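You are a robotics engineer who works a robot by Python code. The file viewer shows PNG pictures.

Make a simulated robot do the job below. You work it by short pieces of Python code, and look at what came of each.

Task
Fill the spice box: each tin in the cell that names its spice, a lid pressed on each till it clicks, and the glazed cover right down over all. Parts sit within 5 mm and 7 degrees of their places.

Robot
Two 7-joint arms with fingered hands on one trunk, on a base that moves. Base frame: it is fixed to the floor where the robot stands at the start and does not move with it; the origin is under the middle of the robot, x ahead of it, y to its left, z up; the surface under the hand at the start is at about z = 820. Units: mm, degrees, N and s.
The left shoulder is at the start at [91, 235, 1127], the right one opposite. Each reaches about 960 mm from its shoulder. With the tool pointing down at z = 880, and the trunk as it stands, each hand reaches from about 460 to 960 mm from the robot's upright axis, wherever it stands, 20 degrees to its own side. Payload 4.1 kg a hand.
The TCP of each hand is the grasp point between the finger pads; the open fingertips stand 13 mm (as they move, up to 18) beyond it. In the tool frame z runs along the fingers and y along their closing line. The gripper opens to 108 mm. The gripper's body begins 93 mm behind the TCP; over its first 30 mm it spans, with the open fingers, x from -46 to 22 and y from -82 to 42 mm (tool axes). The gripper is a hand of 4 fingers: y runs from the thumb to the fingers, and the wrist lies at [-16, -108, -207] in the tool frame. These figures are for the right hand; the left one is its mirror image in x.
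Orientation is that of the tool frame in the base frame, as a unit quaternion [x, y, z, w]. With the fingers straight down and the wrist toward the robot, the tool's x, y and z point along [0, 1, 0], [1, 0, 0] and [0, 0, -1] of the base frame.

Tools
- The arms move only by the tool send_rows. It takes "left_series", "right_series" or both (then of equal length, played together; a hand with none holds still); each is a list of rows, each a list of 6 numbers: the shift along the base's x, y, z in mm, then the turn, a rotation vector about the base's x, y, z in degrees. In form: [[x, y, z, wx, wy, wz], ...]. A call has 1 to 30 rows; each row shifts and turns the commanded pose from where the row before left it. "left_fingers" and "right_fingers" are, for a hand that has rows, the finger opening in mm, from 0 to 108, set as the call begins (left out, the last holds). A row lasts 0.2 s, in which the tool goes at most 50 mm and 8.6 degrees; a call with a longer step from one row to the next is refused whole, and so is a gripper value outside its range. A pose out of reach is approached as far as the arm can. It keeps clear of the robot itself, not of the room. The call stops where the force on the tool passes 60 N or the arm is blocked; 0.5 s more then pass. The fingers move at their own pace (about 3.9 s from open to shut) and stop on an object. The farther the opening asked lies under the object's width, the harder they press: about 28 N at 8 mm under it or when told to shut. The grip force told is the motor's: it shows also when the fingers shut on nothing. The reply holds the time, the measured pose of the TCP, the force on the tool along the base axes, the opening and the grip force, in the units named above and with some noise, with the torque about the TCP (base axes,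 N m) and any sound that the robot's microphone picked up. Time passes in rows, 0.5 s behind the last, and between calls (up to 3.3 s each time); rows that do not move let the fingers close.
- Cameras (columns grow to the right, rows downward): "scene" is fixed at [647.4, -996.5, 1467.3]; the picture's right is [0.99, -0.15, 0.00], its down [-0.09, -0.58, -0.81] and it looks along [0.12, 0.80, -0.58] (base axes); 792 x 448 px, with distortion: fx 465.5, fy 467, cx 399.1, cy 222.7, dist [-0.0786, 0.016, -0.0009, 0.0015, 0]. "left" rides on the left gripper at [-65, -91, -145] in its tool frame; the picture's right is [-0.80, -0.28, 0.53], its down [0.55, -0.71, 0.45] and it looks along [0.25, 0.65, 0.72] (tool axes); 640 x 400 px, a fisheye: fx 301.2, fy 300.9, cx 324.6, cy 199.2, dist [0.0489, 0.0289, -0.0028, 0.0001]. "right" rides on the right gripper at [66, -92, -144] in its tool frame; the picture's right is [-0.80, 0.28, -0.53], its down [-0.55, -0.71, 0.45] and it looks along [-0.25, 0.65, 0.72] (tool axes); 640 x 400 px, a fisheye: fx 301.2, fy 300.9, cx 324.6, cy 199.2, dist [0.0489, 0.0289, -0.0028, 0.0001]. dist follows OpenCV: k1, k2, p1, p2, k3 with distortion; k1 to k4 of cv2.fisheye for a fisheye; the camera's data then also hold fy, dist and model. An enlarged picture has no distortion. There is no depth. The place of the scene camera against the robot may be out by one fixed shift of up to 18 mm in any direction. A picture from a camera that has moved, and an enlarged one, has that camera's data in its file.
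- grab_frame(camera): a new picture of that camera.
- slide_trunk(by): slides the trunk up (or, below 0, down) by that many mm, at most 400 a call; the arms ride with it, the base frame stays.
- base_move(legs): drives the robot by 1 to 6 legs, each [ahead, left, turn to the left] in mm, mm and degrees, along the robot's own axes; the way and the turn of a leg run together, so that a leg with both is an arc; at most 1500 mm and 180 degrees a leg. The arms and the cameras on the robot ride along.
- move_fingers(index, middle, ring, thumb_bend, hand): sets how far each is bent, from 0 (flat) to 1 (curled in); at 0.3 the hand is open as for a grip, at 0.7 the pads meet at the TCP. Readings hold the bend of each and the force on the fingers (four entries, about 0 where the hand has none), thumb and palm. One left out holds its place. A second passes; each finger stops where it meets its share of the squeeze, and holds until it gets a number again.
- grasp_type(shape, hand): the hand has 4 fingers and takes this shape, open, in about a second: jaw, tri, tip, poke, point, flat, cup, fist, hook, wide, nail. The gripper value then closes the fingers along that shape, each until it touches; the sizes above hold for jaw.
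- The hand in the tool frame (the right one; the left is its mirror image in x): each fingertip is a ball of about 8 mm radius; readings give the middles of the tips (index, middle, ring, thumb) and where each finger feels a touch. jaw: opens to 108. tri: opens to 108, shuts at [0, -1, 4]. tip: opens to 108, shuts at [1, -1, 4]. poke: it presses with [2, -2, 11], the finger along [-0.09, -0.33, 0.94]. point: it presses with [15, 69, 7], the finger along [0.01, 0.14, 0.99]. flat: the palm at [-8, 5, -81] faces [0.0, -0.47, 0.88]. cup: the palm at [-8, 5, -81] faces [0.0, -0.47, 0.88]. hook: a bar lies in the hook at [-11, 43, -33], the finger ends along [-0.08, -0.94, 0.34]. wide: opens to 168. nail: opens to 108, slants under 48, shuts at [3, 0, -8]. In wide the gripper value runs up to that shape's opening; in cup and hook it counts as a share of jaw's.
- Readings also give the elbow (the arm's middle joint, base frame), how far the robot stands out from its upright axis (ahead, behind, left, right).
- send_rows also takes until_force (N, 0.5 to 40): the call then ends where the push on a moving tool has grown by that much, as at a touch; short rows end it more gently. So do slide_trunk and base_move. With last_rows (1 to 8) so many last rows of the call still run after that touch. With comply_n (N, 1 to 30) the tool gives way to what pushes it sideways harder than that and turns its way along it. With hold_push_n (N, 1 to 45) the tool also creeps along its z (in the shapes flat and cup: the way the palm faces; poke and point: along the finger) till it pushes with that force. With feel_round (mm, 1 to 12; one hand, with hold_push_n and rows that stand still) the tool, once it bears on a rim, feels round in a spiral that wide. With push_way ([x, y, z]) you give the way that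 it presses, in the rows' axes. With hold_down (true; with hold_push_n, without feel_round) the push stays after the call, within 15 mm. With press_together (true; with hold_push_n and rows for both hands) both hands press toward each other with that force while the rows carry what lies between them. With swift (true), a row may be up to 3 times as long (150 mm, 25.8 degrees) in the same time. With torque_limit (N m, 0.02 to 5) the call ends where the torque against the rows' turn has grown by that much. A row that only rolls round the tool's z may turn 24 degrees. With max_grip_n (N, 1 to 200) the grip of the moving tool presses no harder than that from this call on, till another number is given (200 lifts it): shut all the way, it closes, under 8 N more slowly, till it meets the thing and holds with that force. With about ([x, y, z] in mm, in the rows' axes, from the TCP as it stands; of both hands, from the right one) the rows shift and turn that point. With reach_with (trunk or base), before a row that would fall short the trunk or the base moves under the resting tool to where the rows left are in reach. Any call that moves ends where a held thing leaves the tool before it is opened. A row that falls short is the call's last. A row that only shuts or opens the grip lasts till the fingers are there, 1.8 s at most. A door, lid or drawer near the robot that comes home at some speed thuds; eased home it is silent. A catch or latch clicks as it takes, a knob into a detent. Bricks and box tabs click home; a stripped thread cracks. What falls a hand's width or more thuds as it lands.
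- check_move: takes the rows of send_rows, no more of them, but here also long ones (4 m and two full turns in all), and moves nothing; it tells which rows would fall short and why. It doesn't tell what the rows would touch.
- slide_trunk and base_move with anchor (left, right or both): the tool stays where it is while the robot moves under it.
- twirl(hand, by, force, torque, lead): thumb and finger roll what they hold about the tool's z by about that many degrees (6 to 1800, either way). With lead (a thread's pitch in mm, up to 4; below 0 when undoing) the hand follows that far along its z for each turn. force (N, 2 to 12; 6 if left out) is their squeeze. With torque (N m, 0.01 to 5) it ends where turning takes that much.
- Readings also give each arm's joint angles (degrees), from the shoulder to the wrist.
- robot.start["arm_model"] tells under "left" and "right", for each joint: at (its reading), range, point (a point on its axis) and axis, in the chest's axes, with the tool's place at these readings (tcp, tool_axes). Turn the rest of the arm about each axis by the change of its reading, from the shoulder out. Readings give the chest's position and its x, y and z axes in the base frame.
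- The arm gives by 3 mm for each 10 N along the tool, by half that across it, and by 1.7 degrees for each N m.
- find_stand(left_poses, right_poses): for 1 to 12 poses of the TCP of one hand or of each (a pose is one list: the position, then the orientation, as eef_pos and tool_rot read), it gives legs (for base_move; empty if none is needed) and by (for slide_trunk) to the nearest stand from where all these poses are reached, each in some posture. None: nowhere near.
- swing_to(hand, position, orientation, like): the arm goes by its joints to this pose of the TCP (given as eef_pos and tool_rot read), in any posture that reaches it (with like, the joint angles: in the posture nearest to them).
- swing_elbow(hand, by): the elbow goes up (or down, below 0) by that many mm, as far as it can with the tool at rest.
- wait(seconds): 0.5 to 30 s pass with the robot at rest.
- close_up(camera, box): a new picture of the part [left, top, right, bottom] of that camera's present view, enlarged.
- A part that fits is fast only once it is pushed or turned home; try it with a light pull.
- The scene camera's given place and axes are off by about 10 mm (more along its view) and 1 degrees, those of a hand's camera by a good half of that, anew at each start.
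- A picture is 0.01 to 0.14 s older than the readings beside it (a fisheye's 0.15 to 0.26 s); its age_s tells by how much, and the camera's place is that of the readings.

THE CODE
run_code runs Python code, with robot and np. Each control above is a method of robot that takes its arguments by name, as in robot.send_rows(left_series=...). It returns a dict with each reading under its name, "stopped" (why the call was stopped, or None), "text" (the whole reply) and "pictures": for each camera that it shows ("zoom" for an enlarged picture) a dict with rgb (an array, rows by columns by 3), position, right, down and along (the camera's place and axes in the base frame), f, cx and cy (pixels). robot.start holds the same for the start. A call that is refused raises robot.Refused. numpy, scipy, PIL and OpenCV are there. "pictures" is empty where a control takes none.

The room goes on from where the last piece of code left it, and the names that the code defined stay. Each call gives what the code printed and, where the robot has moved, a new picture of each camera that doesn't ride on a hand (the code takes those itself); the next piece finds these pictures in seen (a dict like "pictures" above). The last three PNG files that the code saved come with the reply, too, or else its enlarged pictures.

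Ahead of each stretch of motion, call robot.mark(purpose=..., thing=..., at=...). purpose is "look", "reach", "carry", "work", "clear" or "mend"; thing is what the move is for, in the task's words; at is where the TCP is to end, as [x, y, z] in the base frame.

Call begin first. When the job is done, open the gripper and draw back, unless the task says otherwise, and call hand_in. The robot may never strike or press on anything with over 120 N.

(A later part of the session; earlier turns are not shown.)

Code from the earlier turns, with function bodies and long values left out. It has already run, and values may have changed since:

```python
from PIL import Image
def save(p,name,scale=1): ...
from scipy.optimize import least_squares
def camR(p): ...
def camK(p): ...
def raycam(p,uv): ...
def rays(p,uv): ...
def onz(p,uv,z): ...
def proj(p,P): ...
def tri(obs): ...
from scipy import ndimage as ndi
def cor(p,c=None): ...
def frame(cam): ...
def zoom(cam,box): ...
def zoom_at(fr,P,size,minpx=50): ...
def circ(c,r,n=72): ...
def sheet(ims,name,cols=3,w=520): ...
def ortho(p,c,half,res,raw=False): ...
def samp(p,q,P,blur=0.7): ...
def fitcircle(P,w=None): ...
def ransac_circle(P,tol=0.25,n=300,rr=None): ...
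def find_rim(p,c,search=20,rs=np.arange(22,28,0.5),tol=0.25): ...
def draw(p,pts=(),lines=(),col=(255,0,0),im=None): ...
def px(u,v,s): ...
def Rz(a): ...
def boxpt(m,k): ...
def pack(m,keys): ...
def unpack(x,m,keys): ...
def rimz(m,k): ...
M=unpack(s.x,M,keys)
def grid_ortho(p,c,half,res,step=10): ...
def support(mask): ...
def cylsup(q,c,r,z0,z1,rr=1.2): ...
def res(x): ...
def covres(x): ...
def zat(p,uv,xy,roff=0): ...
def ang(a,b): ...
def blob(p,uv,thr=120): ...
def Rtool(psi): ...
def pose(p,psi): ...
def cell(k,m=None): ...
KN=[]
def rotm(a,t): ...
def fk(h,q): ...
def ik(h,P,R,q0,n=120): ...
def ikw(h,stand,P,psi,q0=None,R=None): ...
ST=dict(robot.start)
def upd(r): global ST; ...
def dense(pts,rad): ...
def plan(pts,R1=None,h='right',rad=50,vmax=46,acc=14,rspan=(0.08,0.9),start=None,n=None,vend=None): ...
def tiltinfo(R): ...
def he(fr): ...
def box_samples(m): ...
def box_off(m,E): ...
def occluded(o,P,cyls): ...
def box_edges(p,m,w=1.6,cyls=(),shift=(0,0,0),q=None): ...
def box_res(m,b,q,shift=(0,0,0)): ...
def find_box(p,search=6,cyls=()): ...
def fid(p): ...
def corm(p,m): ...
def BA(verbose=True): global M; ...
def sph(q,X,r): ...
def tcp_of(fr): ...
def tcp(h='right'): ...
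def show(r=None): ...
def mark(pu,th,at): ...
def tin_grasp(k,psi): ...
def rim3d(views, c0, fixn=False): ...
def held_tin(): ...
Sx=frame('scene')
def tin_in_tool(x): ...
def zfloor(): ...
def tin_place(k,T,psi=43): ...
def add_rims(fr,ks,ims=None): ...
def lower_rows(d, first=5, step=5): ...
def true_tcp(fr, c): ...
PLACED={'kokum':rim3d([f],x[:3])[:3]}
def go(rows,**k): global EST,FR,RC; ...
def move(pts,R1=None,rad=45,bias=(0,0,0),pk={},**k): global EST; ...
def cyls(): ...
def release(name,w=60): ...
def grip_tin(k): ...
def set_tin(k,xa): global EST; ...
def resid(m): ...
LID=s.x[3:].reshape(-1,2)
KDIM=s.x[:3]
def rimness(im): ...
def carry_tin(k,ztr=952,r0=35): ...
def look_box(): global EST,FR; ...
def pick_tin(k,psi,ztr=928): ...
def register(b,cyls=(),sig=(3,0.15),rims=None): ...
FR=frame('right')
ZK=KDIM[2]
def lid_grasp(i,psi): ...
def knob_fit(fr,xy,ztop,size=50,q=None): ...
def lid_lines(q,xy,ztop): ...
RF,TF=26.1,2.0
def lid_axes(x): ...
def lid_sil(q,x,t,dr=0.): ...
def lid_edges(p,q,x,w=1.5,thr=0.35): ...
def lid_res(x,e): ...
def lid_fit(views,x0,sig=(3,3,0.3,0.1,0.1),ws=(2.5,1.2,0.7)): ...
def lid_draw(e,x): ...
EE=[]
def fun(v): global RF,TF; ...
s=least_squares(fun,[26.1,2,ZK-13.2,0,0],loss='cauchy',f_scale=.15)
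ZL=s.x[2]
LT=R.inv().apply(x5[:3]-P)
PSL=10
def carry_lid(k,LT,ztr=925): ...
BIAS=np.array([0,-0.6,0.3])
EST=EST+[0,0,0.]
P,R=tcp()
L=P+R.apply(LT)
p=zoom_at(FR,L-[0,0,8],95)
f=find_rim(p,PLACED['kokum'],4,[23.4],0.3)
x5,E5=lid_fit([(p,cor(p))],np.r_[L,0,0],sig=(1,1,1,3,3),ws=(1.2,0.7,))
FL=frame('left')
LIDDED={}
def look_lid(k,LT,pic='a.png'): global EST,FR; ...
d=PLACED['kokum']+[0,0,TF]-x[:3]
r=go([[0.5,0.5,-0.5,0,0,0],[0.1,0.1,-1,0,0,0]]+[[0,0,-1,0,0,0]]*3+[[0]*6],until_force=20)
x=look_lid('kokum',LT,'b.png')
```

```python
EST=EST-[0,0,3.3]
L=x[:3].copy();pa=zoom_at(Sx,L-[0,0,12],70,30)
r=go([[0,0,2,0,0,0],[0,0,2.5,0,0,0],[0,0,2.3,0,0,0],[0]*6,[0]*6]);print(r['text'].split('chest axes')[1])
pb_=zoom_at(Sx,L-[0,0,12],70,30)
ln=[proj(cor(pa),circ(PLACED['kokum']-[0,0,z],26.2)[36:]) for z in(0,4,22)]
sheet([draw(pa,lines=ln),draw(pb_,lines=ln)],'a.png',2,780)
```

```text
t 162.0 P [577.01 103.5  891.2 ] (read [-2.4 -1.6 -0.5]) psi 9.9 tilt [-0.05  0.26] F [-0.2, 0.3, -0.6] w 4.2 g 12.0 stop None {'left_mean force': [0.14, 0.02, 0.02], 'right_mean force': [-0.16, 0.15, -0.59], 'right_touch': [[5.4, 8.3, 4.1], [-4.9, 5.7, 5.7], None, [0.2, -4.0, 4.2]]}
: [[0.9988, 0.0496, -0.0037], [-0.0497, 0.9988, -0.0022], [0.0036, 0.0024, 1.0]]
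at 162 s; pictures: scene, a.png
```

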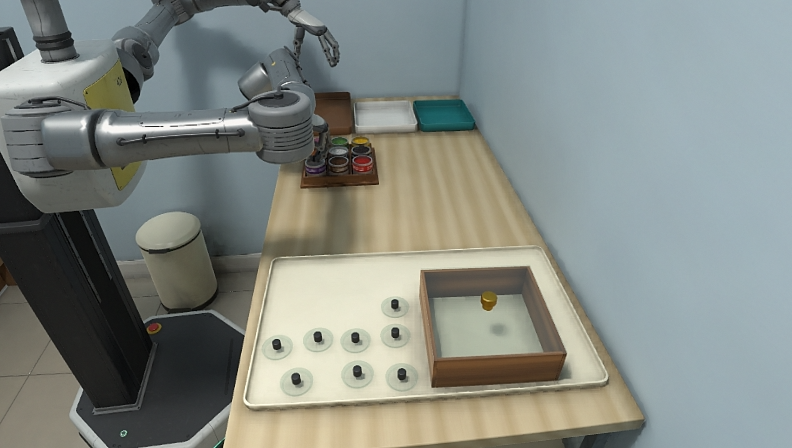

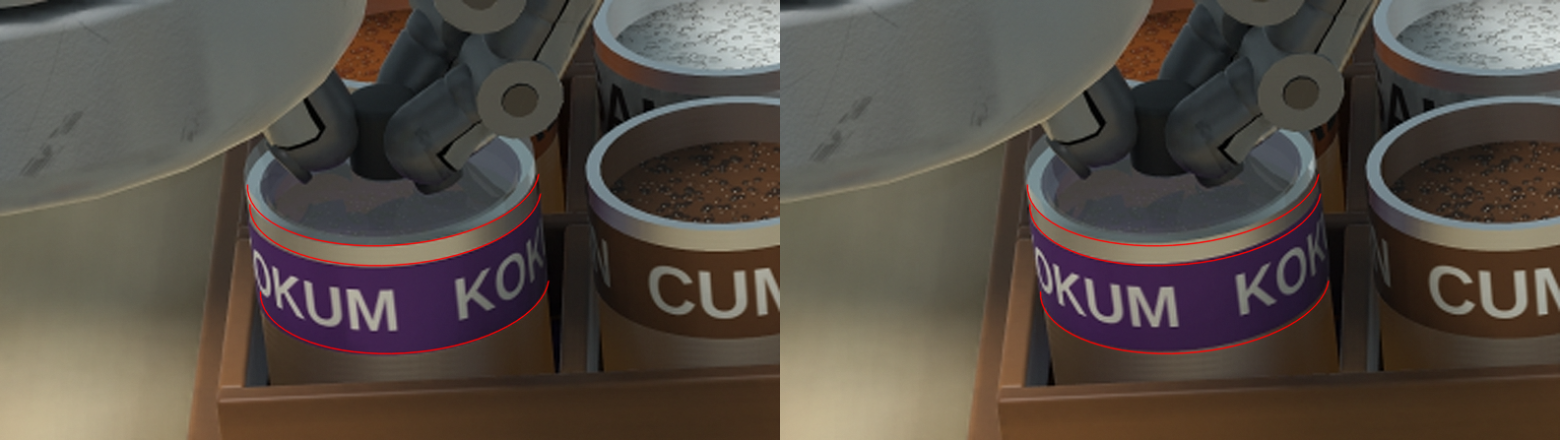

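```python
EST=np.array([575.6,103.2,892.3])
mark('clear','lid on the kokum tin',EST-[0,0,1.3])
go([[0,0,-1.3,0,0,0]]);go([[0]*6],right_fingers=18);LIDDED['kokum']=1
LID_T=np.array([0.2,3.2,1.0])
def pick_lid(i,psi,ztr=922):
    global LT
    G=lid_grasp(i,psi);mark('reach','lid',G)
    move([[*EST[:2],ztr+6],[*G[:2],ztr],G],Rtool(psi),rad=[22,35 if ztr<930 else 25],bias=-BIAS,right_fingers=27,pk=dict(rspan=(0.08,0.86)))
    assert np.linalg.norm(ST['right_force'])<9
    r=go([[0]*6],right_fingers=0,max_grip_n=12);print(ST['right_finger forces'])
    P,R=tcp();L=P+R.apply([0.2,3.8,0]);L[2]=ZL
    p=zoom_at(FR,L,80);x,E=lid_fit([(p,cor(p))],np.r_[L,0,0],sig=(3,3,1.5,1,1));LT=R.inv().apply(x[:3]-P);print('lid in tool',LT,'tilt',x[3:],len(E[0]['uv']))
    Image.fromarray(lid_draw(E[0],x)).save('c.png')
    assert 2<r['right_gripper_width']<8 and min(np.array(ST['right_finger forces'])[[0,1,4]])>1.5 and np.linalg.norm(LT-[0.2,3.8,14.4])<3
BIAS=np.array([-0.2,-1.7,0.4])
pick_lid(3,-15);D=carry_lid('cumin',LT);x=look_lid('cumin',LT)
```

```text
t 162.7 P [576.95 103.73 890.91] (read [-2.5 -1.5 -0.5]) psi 9.9 tilt [-0.03  0.28] F [0.9, 0.2, 2.3] w 4.2 g 11.8 stop None {'right_touch': [[6.4, 8.0, 4.4], [-5.1, 6.6, 6.4], None, [1.5, -5.1, 5.4]]}
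t 164.2 P [575.78 102.3  891.31] (read [ 0.2  0.8 -2.1]) psi 9.9 tilt [-0.07  0.2 ] F [0.1, -0.4, -0.9] w 22.0 g 0.0 stop None {'left_mean force': [-0.06, -0.01, -0.17], 'right_mean force': [0.25, 0.32, 0.95], 'right_touch': [[6.9, 18.1, 13.3], None, None, None]}
t 169.2 P [ 581.78 -457.21  848.53] (read [-0.9  0.5 -1.9]) psi -14.9 tilt [-0.29  0.07] F [-0.2, 0.1, -1.1] w 27.8 g 0.1 stop None {}
t 171.1 P [ 581.87 -457.09  848.66] (read [-1.   0.5 -1.9]) psi -14.9 tilt [-0.27  0.07] F [-0.1, 0.0, 0.3] w 5.2 g 8.6 stop None {'left_mean force': [0.08, 0.01, 0.01], 'right_mean force': [-0.01, 0.11, 0.24], 'right_touch': [[4.8, 6.0, 4.7], [-5.0, 5.1, 3.5], None, [-0.7, -6.7, 3.1]]}
[4.1, 3.4, 0.0, 0.0, 7.4, 0.1]
lid in tool [ 0.69  0.64 12.97] tilt [-0.22  5.13] 74
Traceback (most recent call last):
  File "code47", line 17, in <module>
    pick_lid(3,-15);D=carry_lid('cumin',LT);x=look_lid('cumin',LT)
    ~~~~~~~~^^^^^^^
  File "code47", line 15, in pick_lid
    assert 2<r['right_gripper_width']<8 and min(np.array(ST['right_finger forces'])[[0,1,4]])>1.5 and np.linalg.norm(LT-[0.2,3.8,14.4])<3
           ^^^^^^^^^^^^^^^^^^^^^^^^^^^^^^^^^^^^^^^^^^^^^^^^^^^^^^^^^^^^^^^^^^^^^^^^^^^^^^^^^^^^^^^^^^^^^^^^^^^^^^^^^^^^^^^^^^^^^^^^^^^^^^
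AssertionError
at 171 s; pictures: scene, c.png
```

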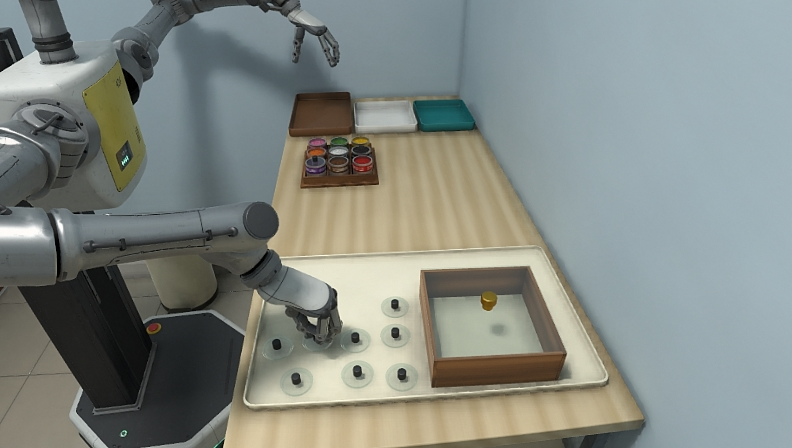

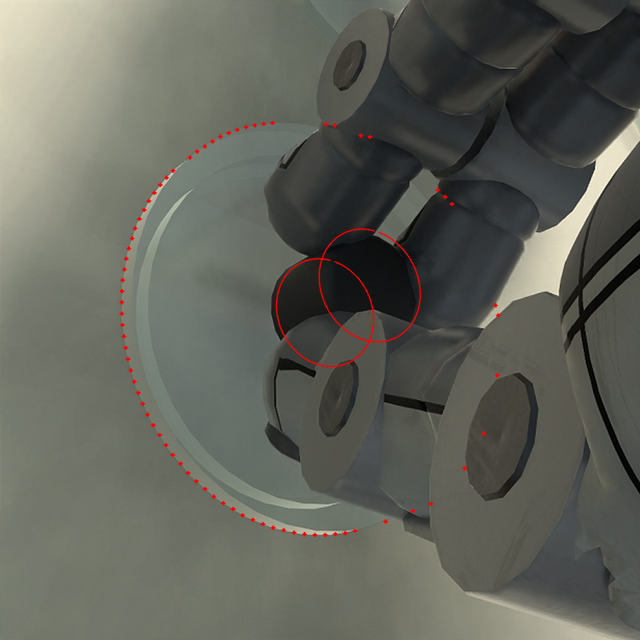

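```python
FR=frame('right');P,R=tcp();L=P+R.apply(LT);p=zoom_at(FR,L,80);ps=zoom_at(Sx,L,75,30)
x,E=lid_fit([(p,cor(p))],np.r_[L,0,4],sig=(3,3,3,5,5));print(x,len(E[0]['uv']))
xs,Es=lid_fit([(ps,cor(ps))],x,sig=(2,2,2,5,5));print(xs,len(Es[0]['uv']),ZL)
sheet([p,ps,lid_draw(E[0],x),lid_draw(Es[0],xs)],'a.png',2,780)
```

```text
[ 582.65 -456.58  836.14   -1.49    7.12] 65
[ 583.53 -460.31  837.48   -4.69    4.84] 44 832.1534783434824
at 171 s; pictures: a.png
```

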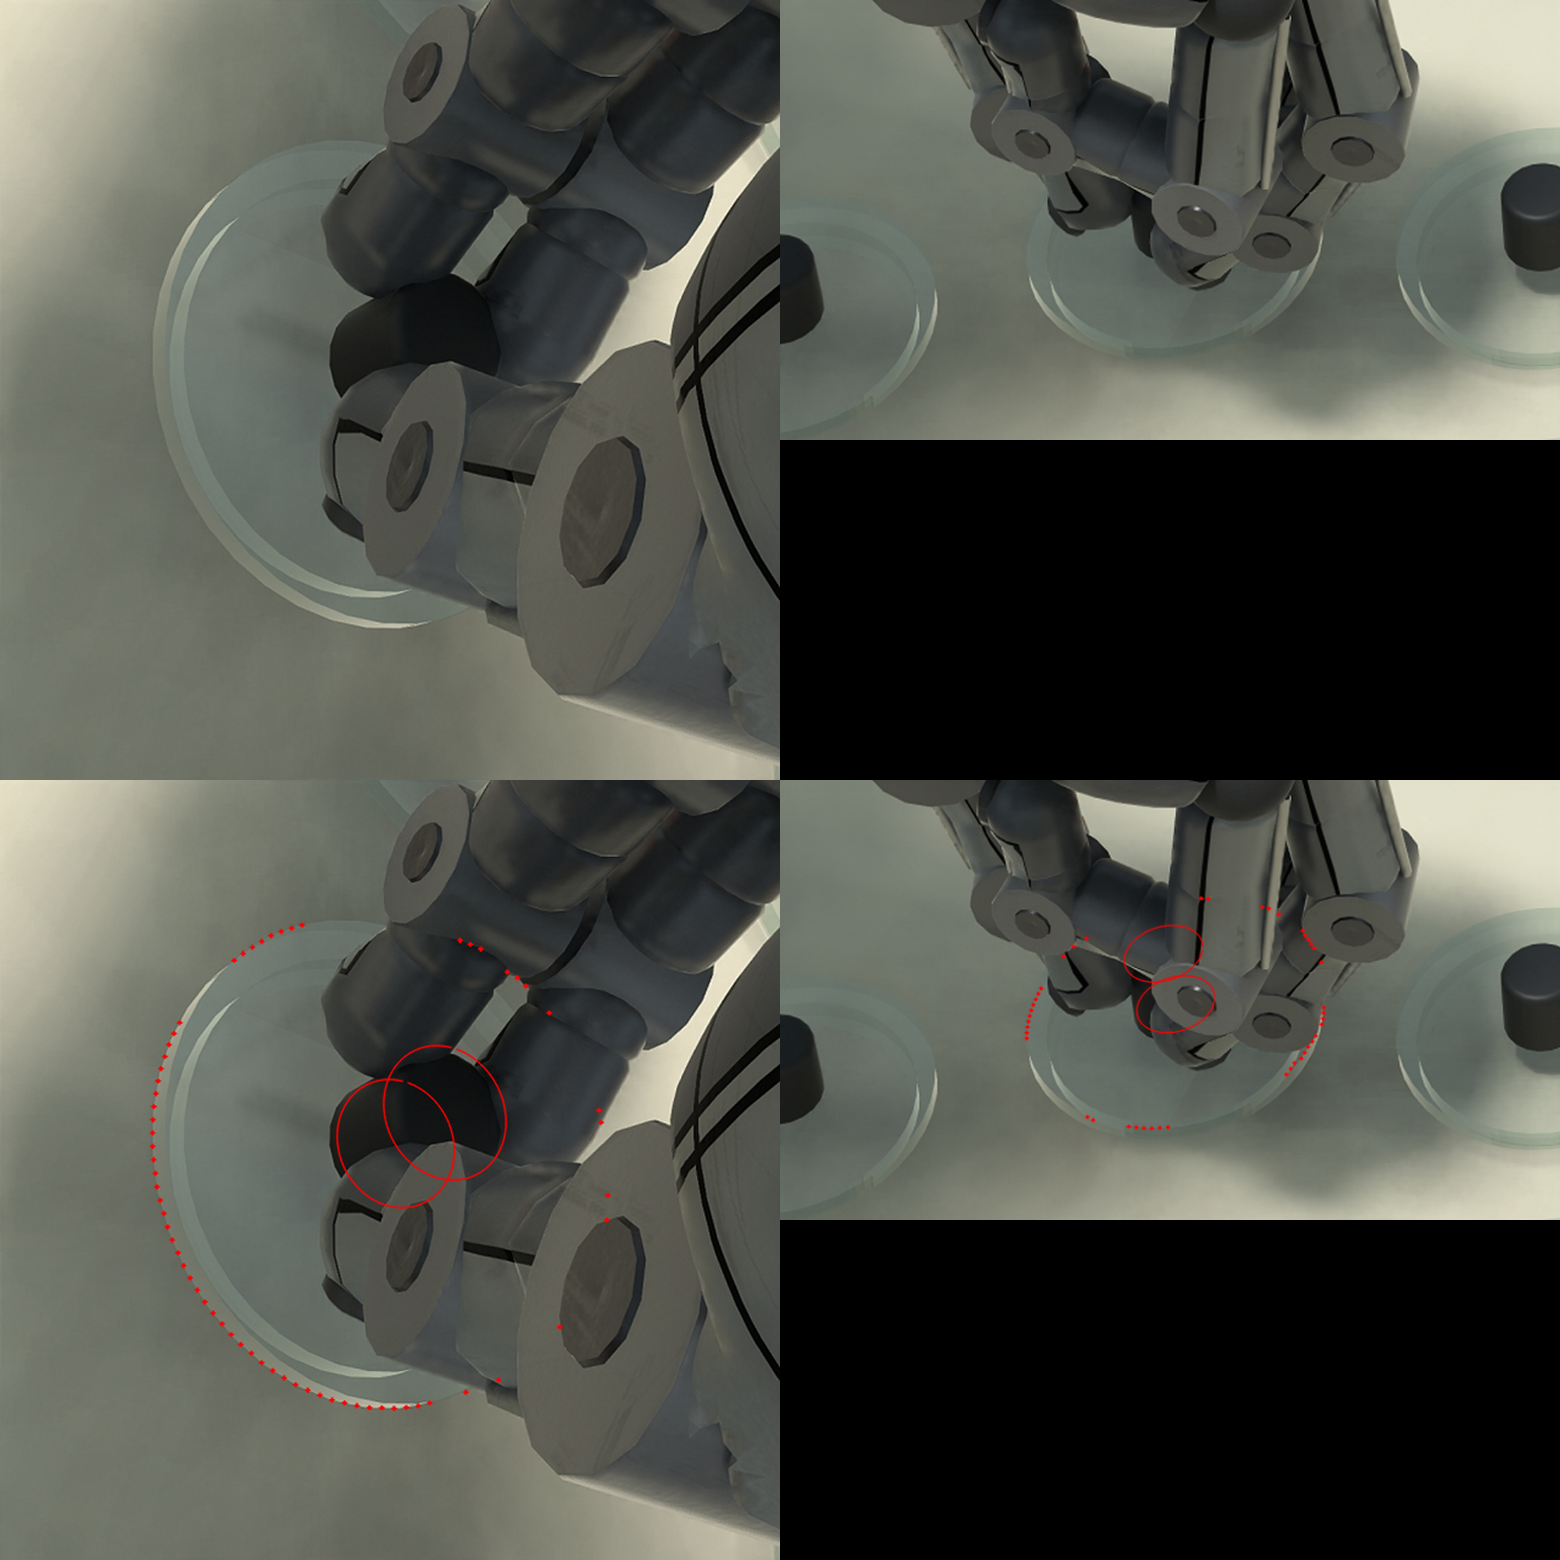

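```python
def hand_occ(q,Pts):
    # capsules along the fingers, in the tool frame
    P,R=HANDPOSE;tp=np.array(ST['right_fingertips']);segs=[]
    for i in (0,1):
        a=tp[i];b=a+[0,17,-11];c=b+[0,18,-20];d=np.array([a[0],28,-85]);segs+=[(a,b,9.5),(b,c,11),(c,d,11)]
    a=tp[3];b=a+[-2,-17,-16];c=b+[-3,-16,-27];d=np.array([-3,-40,-110]);segs+=[(a,b,11.5),(b,c,14.5),(c,d,19)]
    segs+=[(np.array([-27,-7,-62]),np.array([-28,5,-46]),10),(np.array([-28,5,-46]),np.array([-30,32,-44]),11),(np.array([-30,32,-44]),np.array([-30,22,-90]),11),(np.array([-10,10,-100]),np.array([-15,-90,-180]),40)]
    o=R.inv().apply(q['position']-P);X=R.inv().apply(Pts-P);d=o-X;d/=np.linalg.norm(d,axis=1)[:,None];occ=np.zeros(len(X),bool)
    for a,b,r_ in segs:
        for t in np.linspace(0,1,9):
            c=a+(b-a)*t;v=c-X;s_=(v*d).sum(1);occ|=(s_>0)&(np.linalg.norm(v-d*s_[:,None],axis=1)<r_)
    return occ
_lid_edges=lid_edges
def lid_edges(p,q,x,w=1.5,thr=0.35):
    e=_lid_edges(p,q,x,w,thr);k=~hand_occ(q,onz(q,e['uv'],x[2]-1).reshape(-1,3));e['uv']=e['uv'][k];e['near']=e['near'][k]
    e['kuv']=np.zeros((0,2))
    if p['cam']=='right':
        P,R=HANDPOSE;t=np.radians(np.linspace(-38,28,14));rad=R.apply(np.c_[np.cos(t),np.sin(t),0*t]);d=np.arange(-w-.5,w+.51,0.05)
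        Q=x[:3]+rad[:,None]*(KDIM[0]+d)[None,:,None];v=samp(p,q,Q).mean(-1);g=ndi.gaussian_filter1d(v,2.5,axis=1,order=1);j=g.argmax(1);k=(g.max(1)>1.2)&(j>2)&(j<len(d)-3)
        if k.sum()>4: e['kuv']=proj(q,Q[np.arange(len(t)),j][k])
    return e
def knob_res(x,e):
    if not len(e['kuv']): return np.zeros(0)
    n=lid_axes(x)[:,2];q=e['q'];d=rays(q,e['kuv']);t=((x[:3]-q['position'])@n)/(d@n);return np.linalg.norm(q['position']+d*t[:,None]-x[:3],axis=1)-KDIM[0]
def lid_fit(views,x0,sig=(3,3,0.3,0.1,0.1),ws=(2.5,1.2,0.7)):
    x=np.array(x0,float)
    for w in ws:
        E=[lid_edges(p,q,x,w) for p,q in views];E=[e for e in E if len(e['uv'])>8]
        def fun(x,fs):
            r=np.concatenate([lid_res(x,e) for e in E]+[knob_res(x,e) for e in E])/0.15
            return np.r_[np.sign(r)*fs*np.sqrt(np.log1p((r/fs)**2)),(x-x0)/np.array(sig)]
        for fs in (w*3,1): x=least_squares(fun,x,args=(fs,),x_scale='jac').x
    for e in E:
        k=np.abs(lid_res(x,e))<0.3;e['uv']=e['uv'][k];e['near']=e['near'][k]
    return x,E
HANDPOSE=tcp()
x,E=lid_fit([(p,cor(p))],np.r_[(P+R.apply([0.2,2.5,0]))[:2],ZL+1,0,0],sig=(3,3,1,.2,.2));print(x,len(E[0]['uv']),len(E[0]['kuv']))
x,E=lid_fit([(p,cor(p))],x,sig=(3,3,2,3,3),ws=(0.8,.6));print(x,len(E[0]['uv']),R.inv().apply(x[:3]-P),knob_res(x,E[0]))
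xs,Es=lid_fit([(ps,cor(ps))],np.r_[x[:2],ZL,0,0],sig=(2,2,.1,.2,.2));xs,Es=lid_fit([(ps,cor(ps))],xs,sig=(2,2,.3,3,3),ws=(.8,));print(xs,len(Es[0]['uv']),ZL)
sheet([lid_draw(E[0],x),lid_draw(Es[0],xs)],'a.png',2,780)
```

```text
[ 583.47 -457.31  832.29    0.02   -0.06] 51 14
[ 583.41 -457.25  832.27    0.13   -0.76] 51 [ 0.25  1.6  16.39] [-0.02 -0.02  0.03 -0.02 -0.02  0.03  0.03 -0.03 -0.03  0.07  0.01  0.01  0.01  0.05]
[ 582.77 -457.    832.11   -0.18   -0.07] 39 832.1534783434824
at 171 s; pictures: a.png
```

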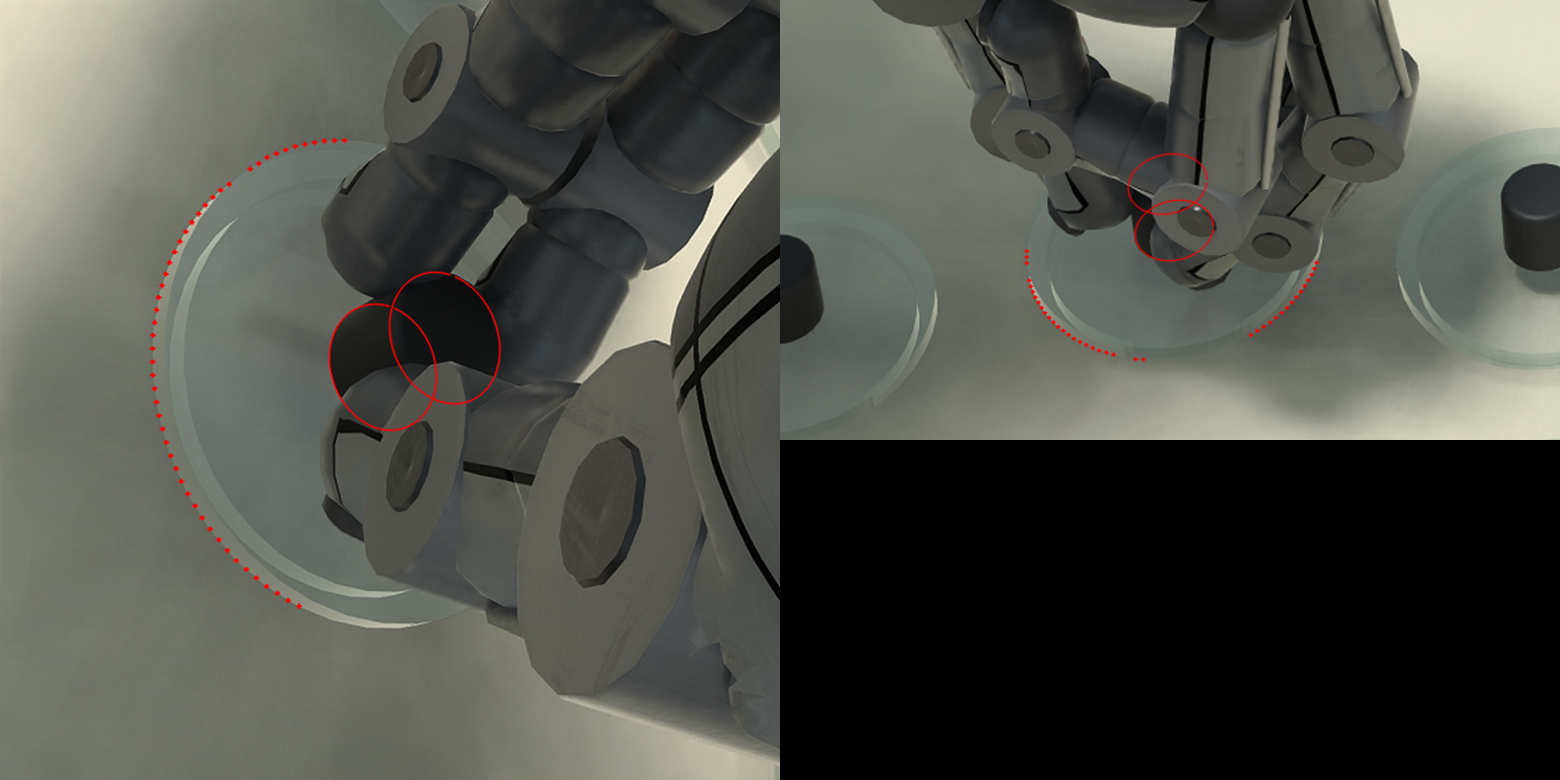

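```python
EST=P+(xs[:3]-x[:3])
r=go([[0,0,-1.2,0,0,0],[0,0,-1.5,0,0,0]],right_fingers=0,max_grip_n=1)
def grip_lid():
    global LT,HANDPOSE,EST
    r=go([[0]*6],right_fingers=0,max_grip_n=12);print(ST['right_finger forces'])
    HANDPOSE=P,R=tcp();tp=np.array(ST['right_fingertips']);L=P+R.apply([0.2,tp[3,1]+12.8,0]);L[2]=ZL
    p=zoom_at(FR,L,80);x,E=lid_fit([(p,cor(p))],np.r_[L,0,0],sig=(3,3,1,.2,.2));x,E=lid_fit([(p,cor(p))],x,sig=(3,3,2,2,2),ws=(0.8,.6))
    LT=R.inv().apply(x[:3]-P);print('lid in tool',LT,'tilt',x[3:],len(E[0]['uv']),'z',x[2]-ZL)
    Image.fromarray(lid_draw(E[0],x)).save('c.png')
    assert 2<r['right_gripper_width']<8 and min(np.array(ST['right_finger forces'])[[0,1,4]])>1.5 and LT[2]<15.7
grip_lid()
```

```text
t 172.0 P [ 582.25 -456.76  845.79] (read [-1.3  0.3 -2. ]) psi -14.9 tilt [-0.09  0.06] F [-0.3, -0.9, 3.5] w 7.0 g 1.1 stop None {'right_touch': [[5.3, 5.0, 3.8], [-5.5, 4.9, 4.6], None, [0.8, -6.5, 4.1]]}
t 172.7 P [ 582.08 -456.87  845.57] (read [-1.4  0.3 -2.1]) psi -14.9 tilt [-0.08  0.02] F [-0.7, -0.7, 4.1] w 6.4 g 11.8 stop None {'left_mean force': [0.5, 0.04, 0.19], 'right_mean force': [-0.64, -0.83, 4.13], 'right_touch': [[5.0, 6.9, 4.1], [-5.4, 5.1, 8.0], None, [0.6, -6.2, 2.5]]}
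[6.1, 7.4, 0.1, 0.0, 11.1, 0.1]
lid in tool [-0.1   1.34 14.9 ] tilt [-0.55  0.11] 49 z -1.4864992957205914
at 173 s; pictures: scene, c.png
```

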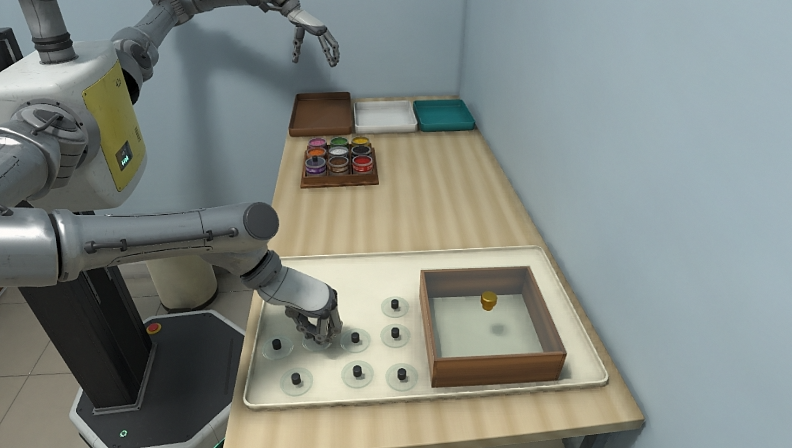

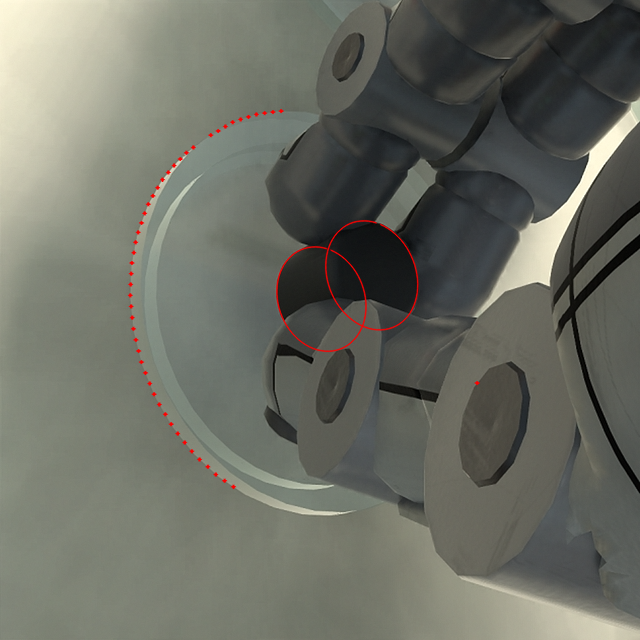

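```python
def look_lid(k,pic='a.png'):
    global EST,FR,HANDPOSE,LT
    FR=frame('right');cy=cyls();P,R=tcp()
    rims={n:c for n,c in PLACED.items() if n not in LIDDED}
    pb=zoom_at(FR,np.r_[M['box'][:2],860],240);b=find_box(pb,4,cy);cr,b=register(b,cy,rims=rims)
    t=true_tcp(FR,cr);HANDPOSE=(t,R);L=t+R.apply(LT);p=zoom_at(FR,P+R.apply(LT)-[0,0,6],90);q=cor(p,cr)
    x,E=lid_fit([(p,q)],np.r_[L,0,0],sig=(1,1,.4,1,1),ws=(1.5,0.7,));LT=R.inv().apply(x[:3]-t);print('  right lid',x,len(E[0]['uv']),len(E[0]['kuv']),'in tool',LT,'true-EST',t-EST)
    ims=[lid_draw(E[0],x)];seen_=None
    if k not in LIDDED:
      try:
        f=find_rim(p,PLACED[k],4,[23.4],0.3);a_,b_,r_=fitcircle(onz(q,f['uv'],PLACED[k][2]));print('  rim seen',np.array([a_,b_])-PLACED[k][:2],round(r_,2),f['n']);ims[0]=draw(p,f['uv'],col=(0,255,255),im=ims[0])
      except Exception as e: print(e)
    FL=frame('left');pl=zoom_at(FL,np.r_[M['box'][:2],860],270);bl=find_box(pl,4,cy);cl,bl=register(bl,cy,rims=rims)
    p2=zoom_at(FL,x[:3],85);q2=cor(p2,cl);p3=zoom_at(Sx,x[:3],70,30)
    try:
        xa,E=lid_fit([(p,q),(p2,q2),(p3,cor(p3))],x,sig=(1,1,1,2,2),ws=(0.8,0.6));print('  all lid',xa,[len(e['uv']) for e in E]);ims+=[lid_draw(e,xa) for e in E[1:]]
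    except Exception as e: print(e);xa=x;ims+=[p2,p3]
    sheet(ims,pic,3,520);EST=t
    print('  lid - seat',x[:3]-PLACED[k]-[0,0,TF],xa[:3]-PLACED[k]-[0,0,TF])
    return (x+xa)/2
def carry_lid(k,ztr=925,r0=45):
    D=PLACED[k]+[0,0,TF]-Rtool(PSL).apply(LT)
    mark('carry','lid for the %s tin'%k,D)
    move([[*EST[:2],ztr],[*D[:2],942],D+[0,0,14]],Rtool(PSL),rad=[r0,30],bias=BIAS,pk=dict(rspan=(0.12,0.9)))
    print(ST['right_joint angles']);return look_lid(k)
BIAS=np.array([0.,-1.0,0.8])
x=carry_lid('cumin')
```

```text
t 178.0 P [638.09 101.81 904.76] (read [-1.5  0.3 -1.4]) psi 10.0 tilt [-0.01 -0.08] F [-0.2, -0.2, -1.1] w 5.1 g 11.7 stop None {'right_touch': [[6.1, 5.7, 3.9], [-5.3, 4.8, 5.5], None, [1.2, -6.0, 2.7]]}
[88.4, 24.9, -70.8, 94.4, -125.8, 85.1, -99.4]
  reg right dpos [-0.56  0.74  0.61] drot [ 0.09 -0.06 -0.07] 95 6 rms 0.26
  right lid [639.06 103.37 890.11   1.7   -1.2 ] 42 14 in tool [ 0.5   1.55 15.28] true-EST [-1.04  0.16 -0.79]
  rim seen [-0.11 -0.07] 23.47 75
  reg left dpos [ 0.24 -0.2  -0.33] drot [-0.09 -0.12  0.06] 62 8 rms 0.26
  all lid [638.7  103.47 890.68   1.98  -1.3 ] [43, 51, 64]
  lid - seat [-0.93  0.75 12.83] [-1.28  0.85 13.4 ]
at 178 s; pictures: scene, a.png
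```

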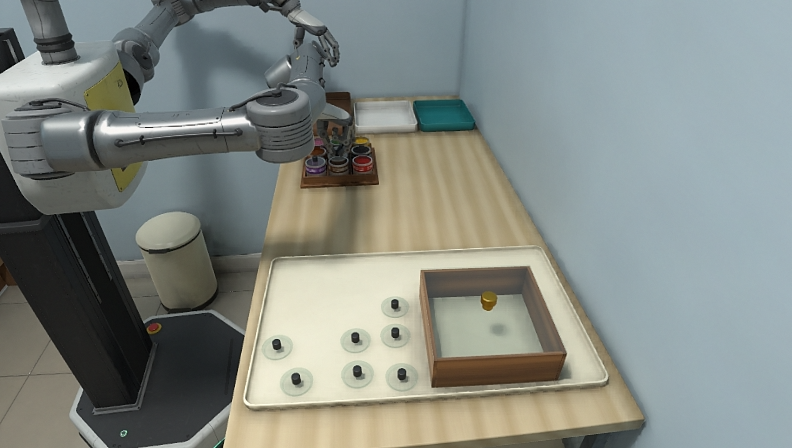

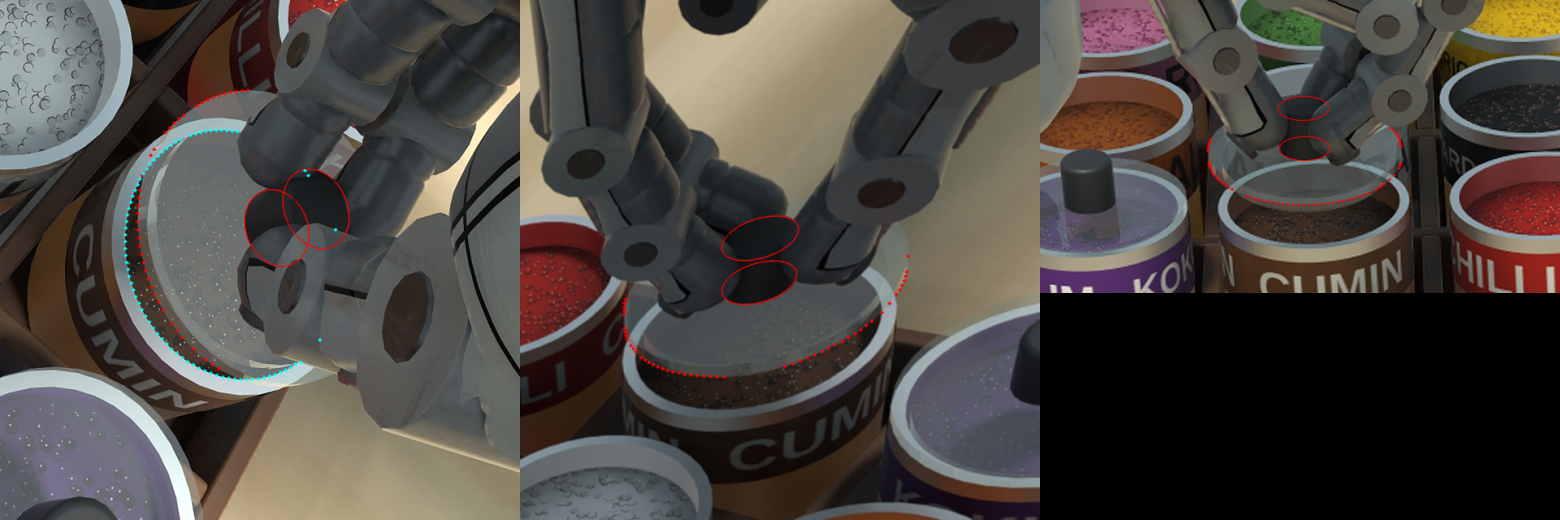

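```python
def press_lid(k,x,over=5.5):
    global EST
    assert np.hypot(*x[3:5])<3.5
    d=PLACED[k]+[0,0,TF]-x[:3];d[:2]+=np.radians(x[3:5])*5;print('d',d);assert np.abs(d[:2]).max()<4
    mark('work','lid on the %s tin'%k,EST+d)
    h=-d[2]
    rows=[[d[0]*.6,d[1]*.6,-1.5,0,0,0],[d[0]*.4,d[1]*.4,-3,0,0,0]]+[[0,0,-(h-4.5)/3,0,0,0]]*3+[[0,0,-over*f_,0,0,0] for f_ in(.35,.28,.22,.15)]+[[0]*6]
    r=go(rows,until_force=22);heard=r.get('heard')
    if heard and 'snap' in heard: LIDDED[k]=1
    x=look_lid(k,'b.png');EST=EST-[0,0,0.42*r['right_force'][2]]
    print('heard',heard);return heard,x
heard,x=press_lid('cumin',x)
```

```text
d [  1.26  -0.91 -13.11]
t 180.5 P [637.45 101.9  890.57] (read [ 1.5 -0.4 -1.9]) psi 9.9 tilt [0.12 0.17] F [0.3, -0.6, 11.4] w 5.8 g 12.3 stop None {'right_touch': [[4.9, 6.7, 5.9], [-6.7, 3.7, 5.4], None, [0.2, -7.8, 5.3]], 'heard': 'snap'}
  reg right dpos [0.94 0.2  0.35] drot [-0.02 -0.08  0.03] 87 6 rms 0.26
  right lid [640.46 102.33 876.19  -0.62  -0.53] 48 14 in tool [-0.12  1.83 14.89] true-EST [-0.28  0.35  4.3 ]
  reg left dpos [ 0.32  0.21 -0.77] drot [-0.14 -0.12  0.08] 63 7 rms 0.25
  all lid [640.   102.52 877.01  -0.35   0.14] [49, 57, 68]
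  lid - seat [ 0.47 -0.3  -1.09] [ 0.01 -0.11 -0.27]
heard snap
at 180 s; pictures: scene, b.png
```

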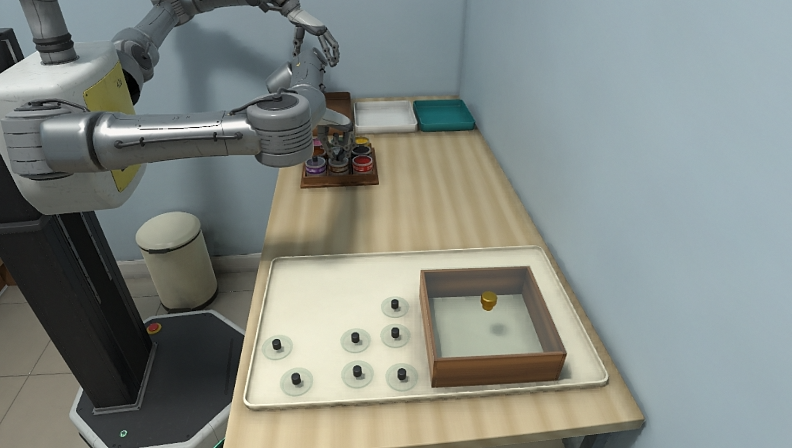

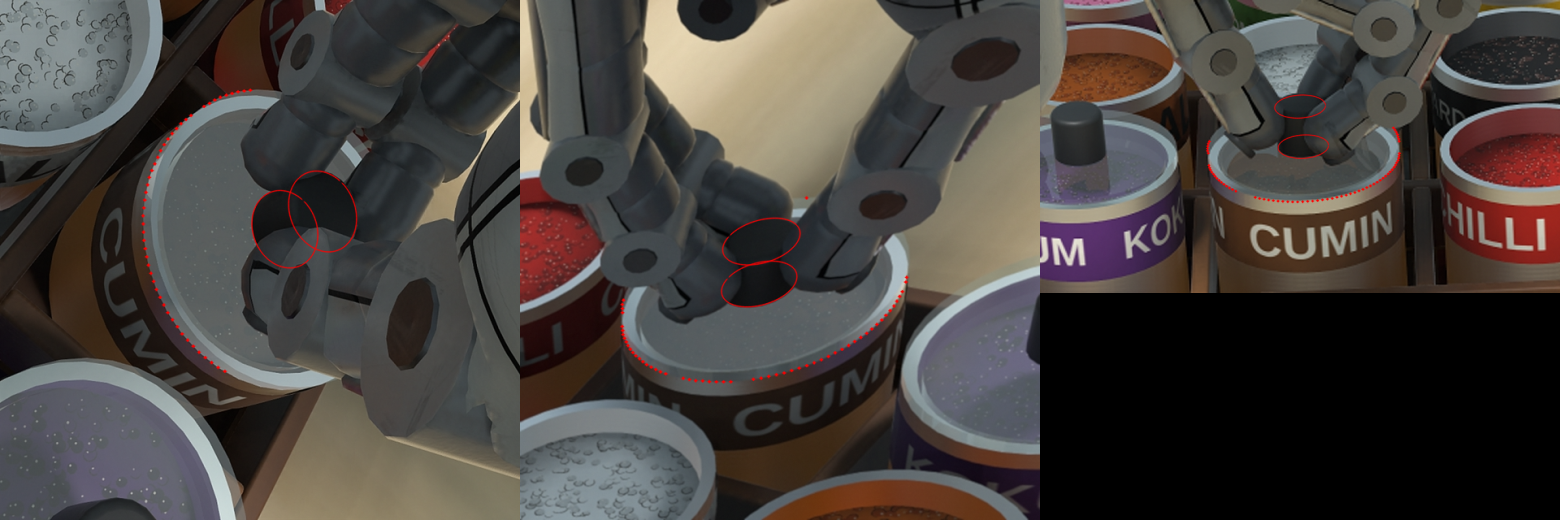

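```python
def release_lid(k):
    mark('clear','lid on the %s tin'%k,EST+[0,0,7]);go([[0,0,2,0,0,0],[0,0,2.5,0,0,0],[0,0,2.5,0,0,0]],right_fingers=22)
LID_T=np.array([0.2,2.2,0.2])
def pick_lid(i,psi,ztr=915,r1=35):
    G=lid_grasp(i,psi);mark('reach','lid',G)
    move([[*EST[:2],932],[*G[:2],ztr],G],Rtool(psi),rad=[22,r1],bias=-BIAS,right_fingers=27,pk=dict(rspan=(0.08,0.86)))
    assert np.linalg.norm(ST['right_force'])<10
    grip_lid()
release_lid('cumin');pick_lid(4,-15);x=carry_lid('chilli')
```

```text
t 181.6 P [638.19 102.02 893.54] (read [ 0.2  0.2 -0.7]) psi 10.0 tilt [-0.07 -0.08] F [0.2, -0.4, 0.6] w 22.1 g 0.1 stop None {}
t 185.9 P [ 646.35 -467.9   845.91] (read [-1.8  0.7 -1. ]) psi -15.3 tilt [-0.08 -0.14] F [0.2, -0.8, 3.3] w 28.0 g 0.1 stop None {'right_touch': [[11.0, 21.8, 12.8], None, None, [1.1, -25.4, 11.9]]}
t 188.0 P [ 645.16 -467.62  845.85] (read [-0.3  0.4 -0.7]) psi -15.2 tilt [ 0.07 -0.11] F [-1.0, 1.1, 5.2] w 4.5 g 12.0 stop None {'left_mean force': [0.09, 0.11, 0.14], 'right_mean force': [0.52, -0.52, 4.84], 'right_touch': [[6.5, 2.0, 6.7], [-4.2, -1.9, 2.1], None, [0.8, -11.3, 3.1]]}
[10.5, 2.4, 0.1, 0.1, 10.7, 0.1]
lid in tool [ 1.2  -4.41 14.98] tilt [-0.64 -0.32] 52 z -1.284817750499542
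t 192.5 P [708.75  99.08 906.21] (read [-2.8 -1.1 -2. ]) psi 9.9 tilt [ 0.06 -0.12] F [-0.4, 0.6, -0.4] w 0.6 g 8.0 stop None {'right_touch': [[7.4, 1.2, 4.9], [-3.4, -1.9, 3.8], None, [0.8, -9.8, 4.2]]}
[88.5, 24.7, -71.2, 81.9, -124.3, 77.8, -109.4]
  reg right dpos [-1.08  0.04  1.25] drot [ 0.05  0.02 -0.03] 106 7 rms 0.31
  right lid [703.96 100.34 891.82   2.26   1.7 ] 46 14 in tool [ 1.79 -3.4  15.56] true-EST [-0.01 -0.26  1.14]
  rim seen [-0.26 -0.08] 23.35 81
  reg left dpos [ 0.37 -0.73 -0.05] drot [-0.04 -0.1   0.05] 84 6 rms 0.25
  all lid [703.98 100.34 891.47   3.41   1.76] [47, 49, 48]
  lid - seat [ 0.9   0.46 14.55] [ 0.93  0.47 14.2 ]
at 193 s; pictures: scene, c.png, a.png
```

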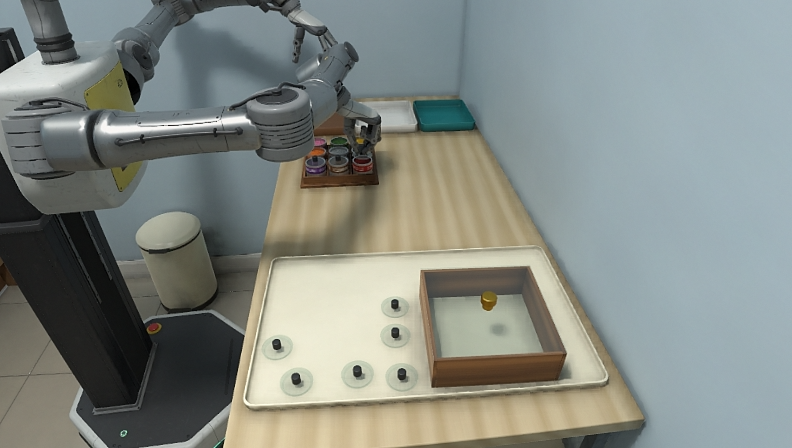

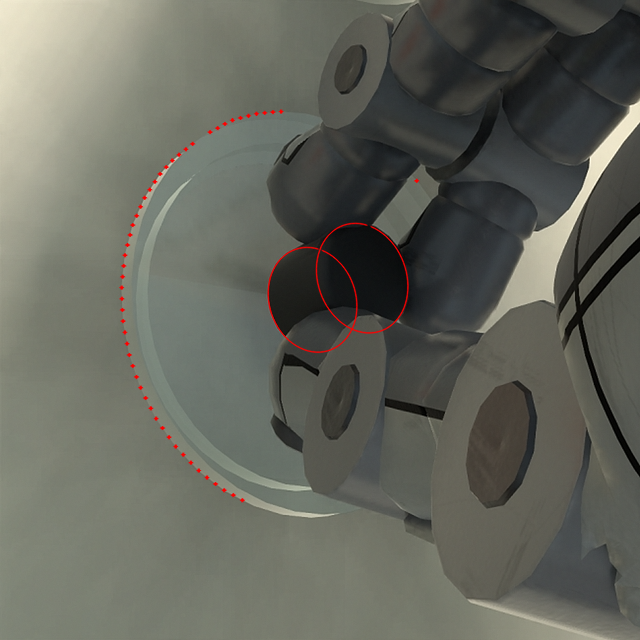

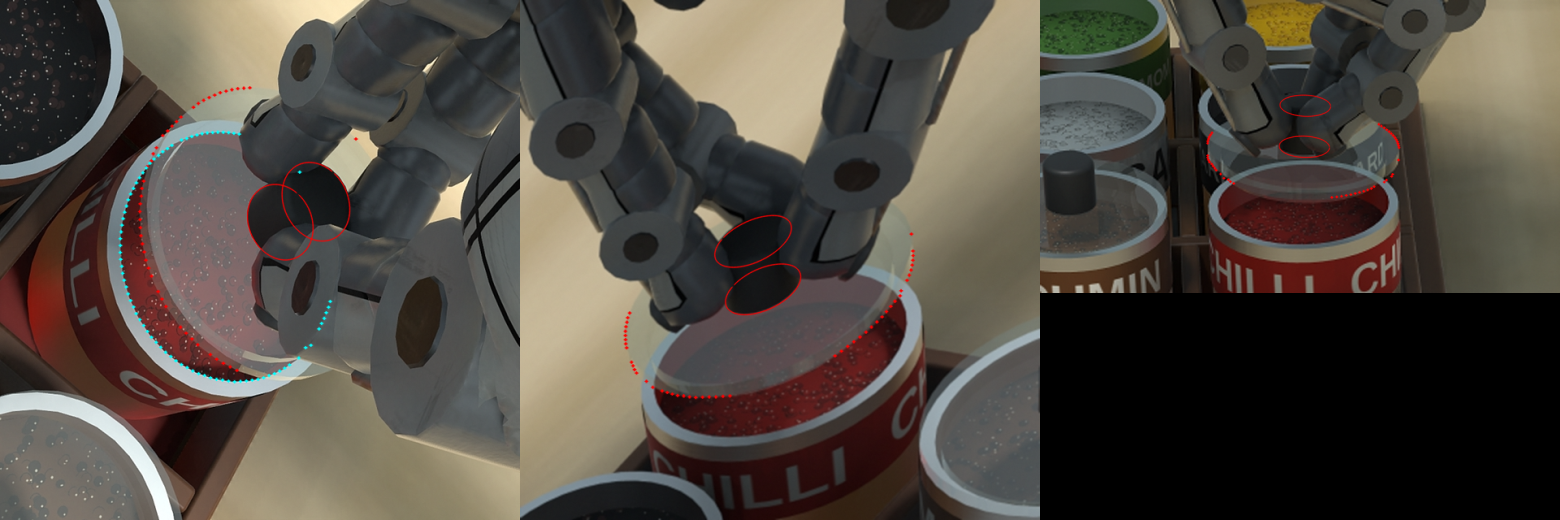

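```python
def press_lid(k,x,over=5.5):
    global EST
    tl=x[3:5];assert np.hypot(*tl)<6
    c=0.85 if np.hypot(*tl)>1.8 else 0;w=np.array([tl[1],-tl[0],0])*c
    d=PLACED[k]+[0,0,TF]-x[:3];d[:2]+=np.radians(tl*(1-c))*5;d-=np.cross(np.radians(w),tcp()[1].apply(LT));print('d',d,w);assert np.abs(d[:2]).max()<4.5
    mark('work','lid on the %s tin'%k,EST+d)
    h=-d[2]
    rows=[[d[0]*.6,d[1]*.6,-1.5,*(w*.6)],[d[0]*.4,d[1]*.4,-3,*(w*.4)]]+[[0,0,-(h-4.5)/3,0,0,0]]*3+[[0,0,-over*f_,0,0,0] for f_ in(.35,.28,.22,.15)]+[[0]*6]
    r=go(rows,until_force=22);heard=r.get('heard')
    if heard and 'snap' in heard: LIDDED[k]=1
    x=look_lid(k,'b.png');EST=EST-[0,0,0.42*r['right_force'][2]]
    print('heard',heard);return heard,x
heard,x=press_lid('chilli',x)
```

```text
d [ -1.53  -0.84 -14.25] [ 1.47 -2.41  0.  ]
t 195.0 P [706.01  96.77 890.74] (read [0.8 0.9 0.4]) psi 9.9 tilt [2.53 1.47] F [0.5, -0.2, 9.9] w 0.7 g 11.7 stop None {'right_touch': [[6.3, 0.9, 4.3], [-4.2, -2.3, 4.2], None, [1.0, -12.6, 4.7]]}
  reg right dpos [0.78 1.62 1.52] drot [-0.06 -0.02  0.06] 90 5 rms 0.26
  right lid [703.96  99.48 876.4   -1.35  -1.68] 52 14 in tool [ 1.34 -3.45 15.83] true-EST [ 0.82 -0.    4.72]
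  rim seen [ 0.38 -0.42] 23.42 67
  reg left dpos [ 0.57 -0.11 -0.43] drot [-0.11 -0.1   0.04] 76 5 rms 0.25
  all lid [703.64  99.64 877.08  -0.72  -0.8 ] [52, 61, 44]
  lid - seat [ 0.91 -0.39 -0.87] [ 0.59 -0.23 -0.19]
heard None
at 195 s; pictures: scene, b.png
```

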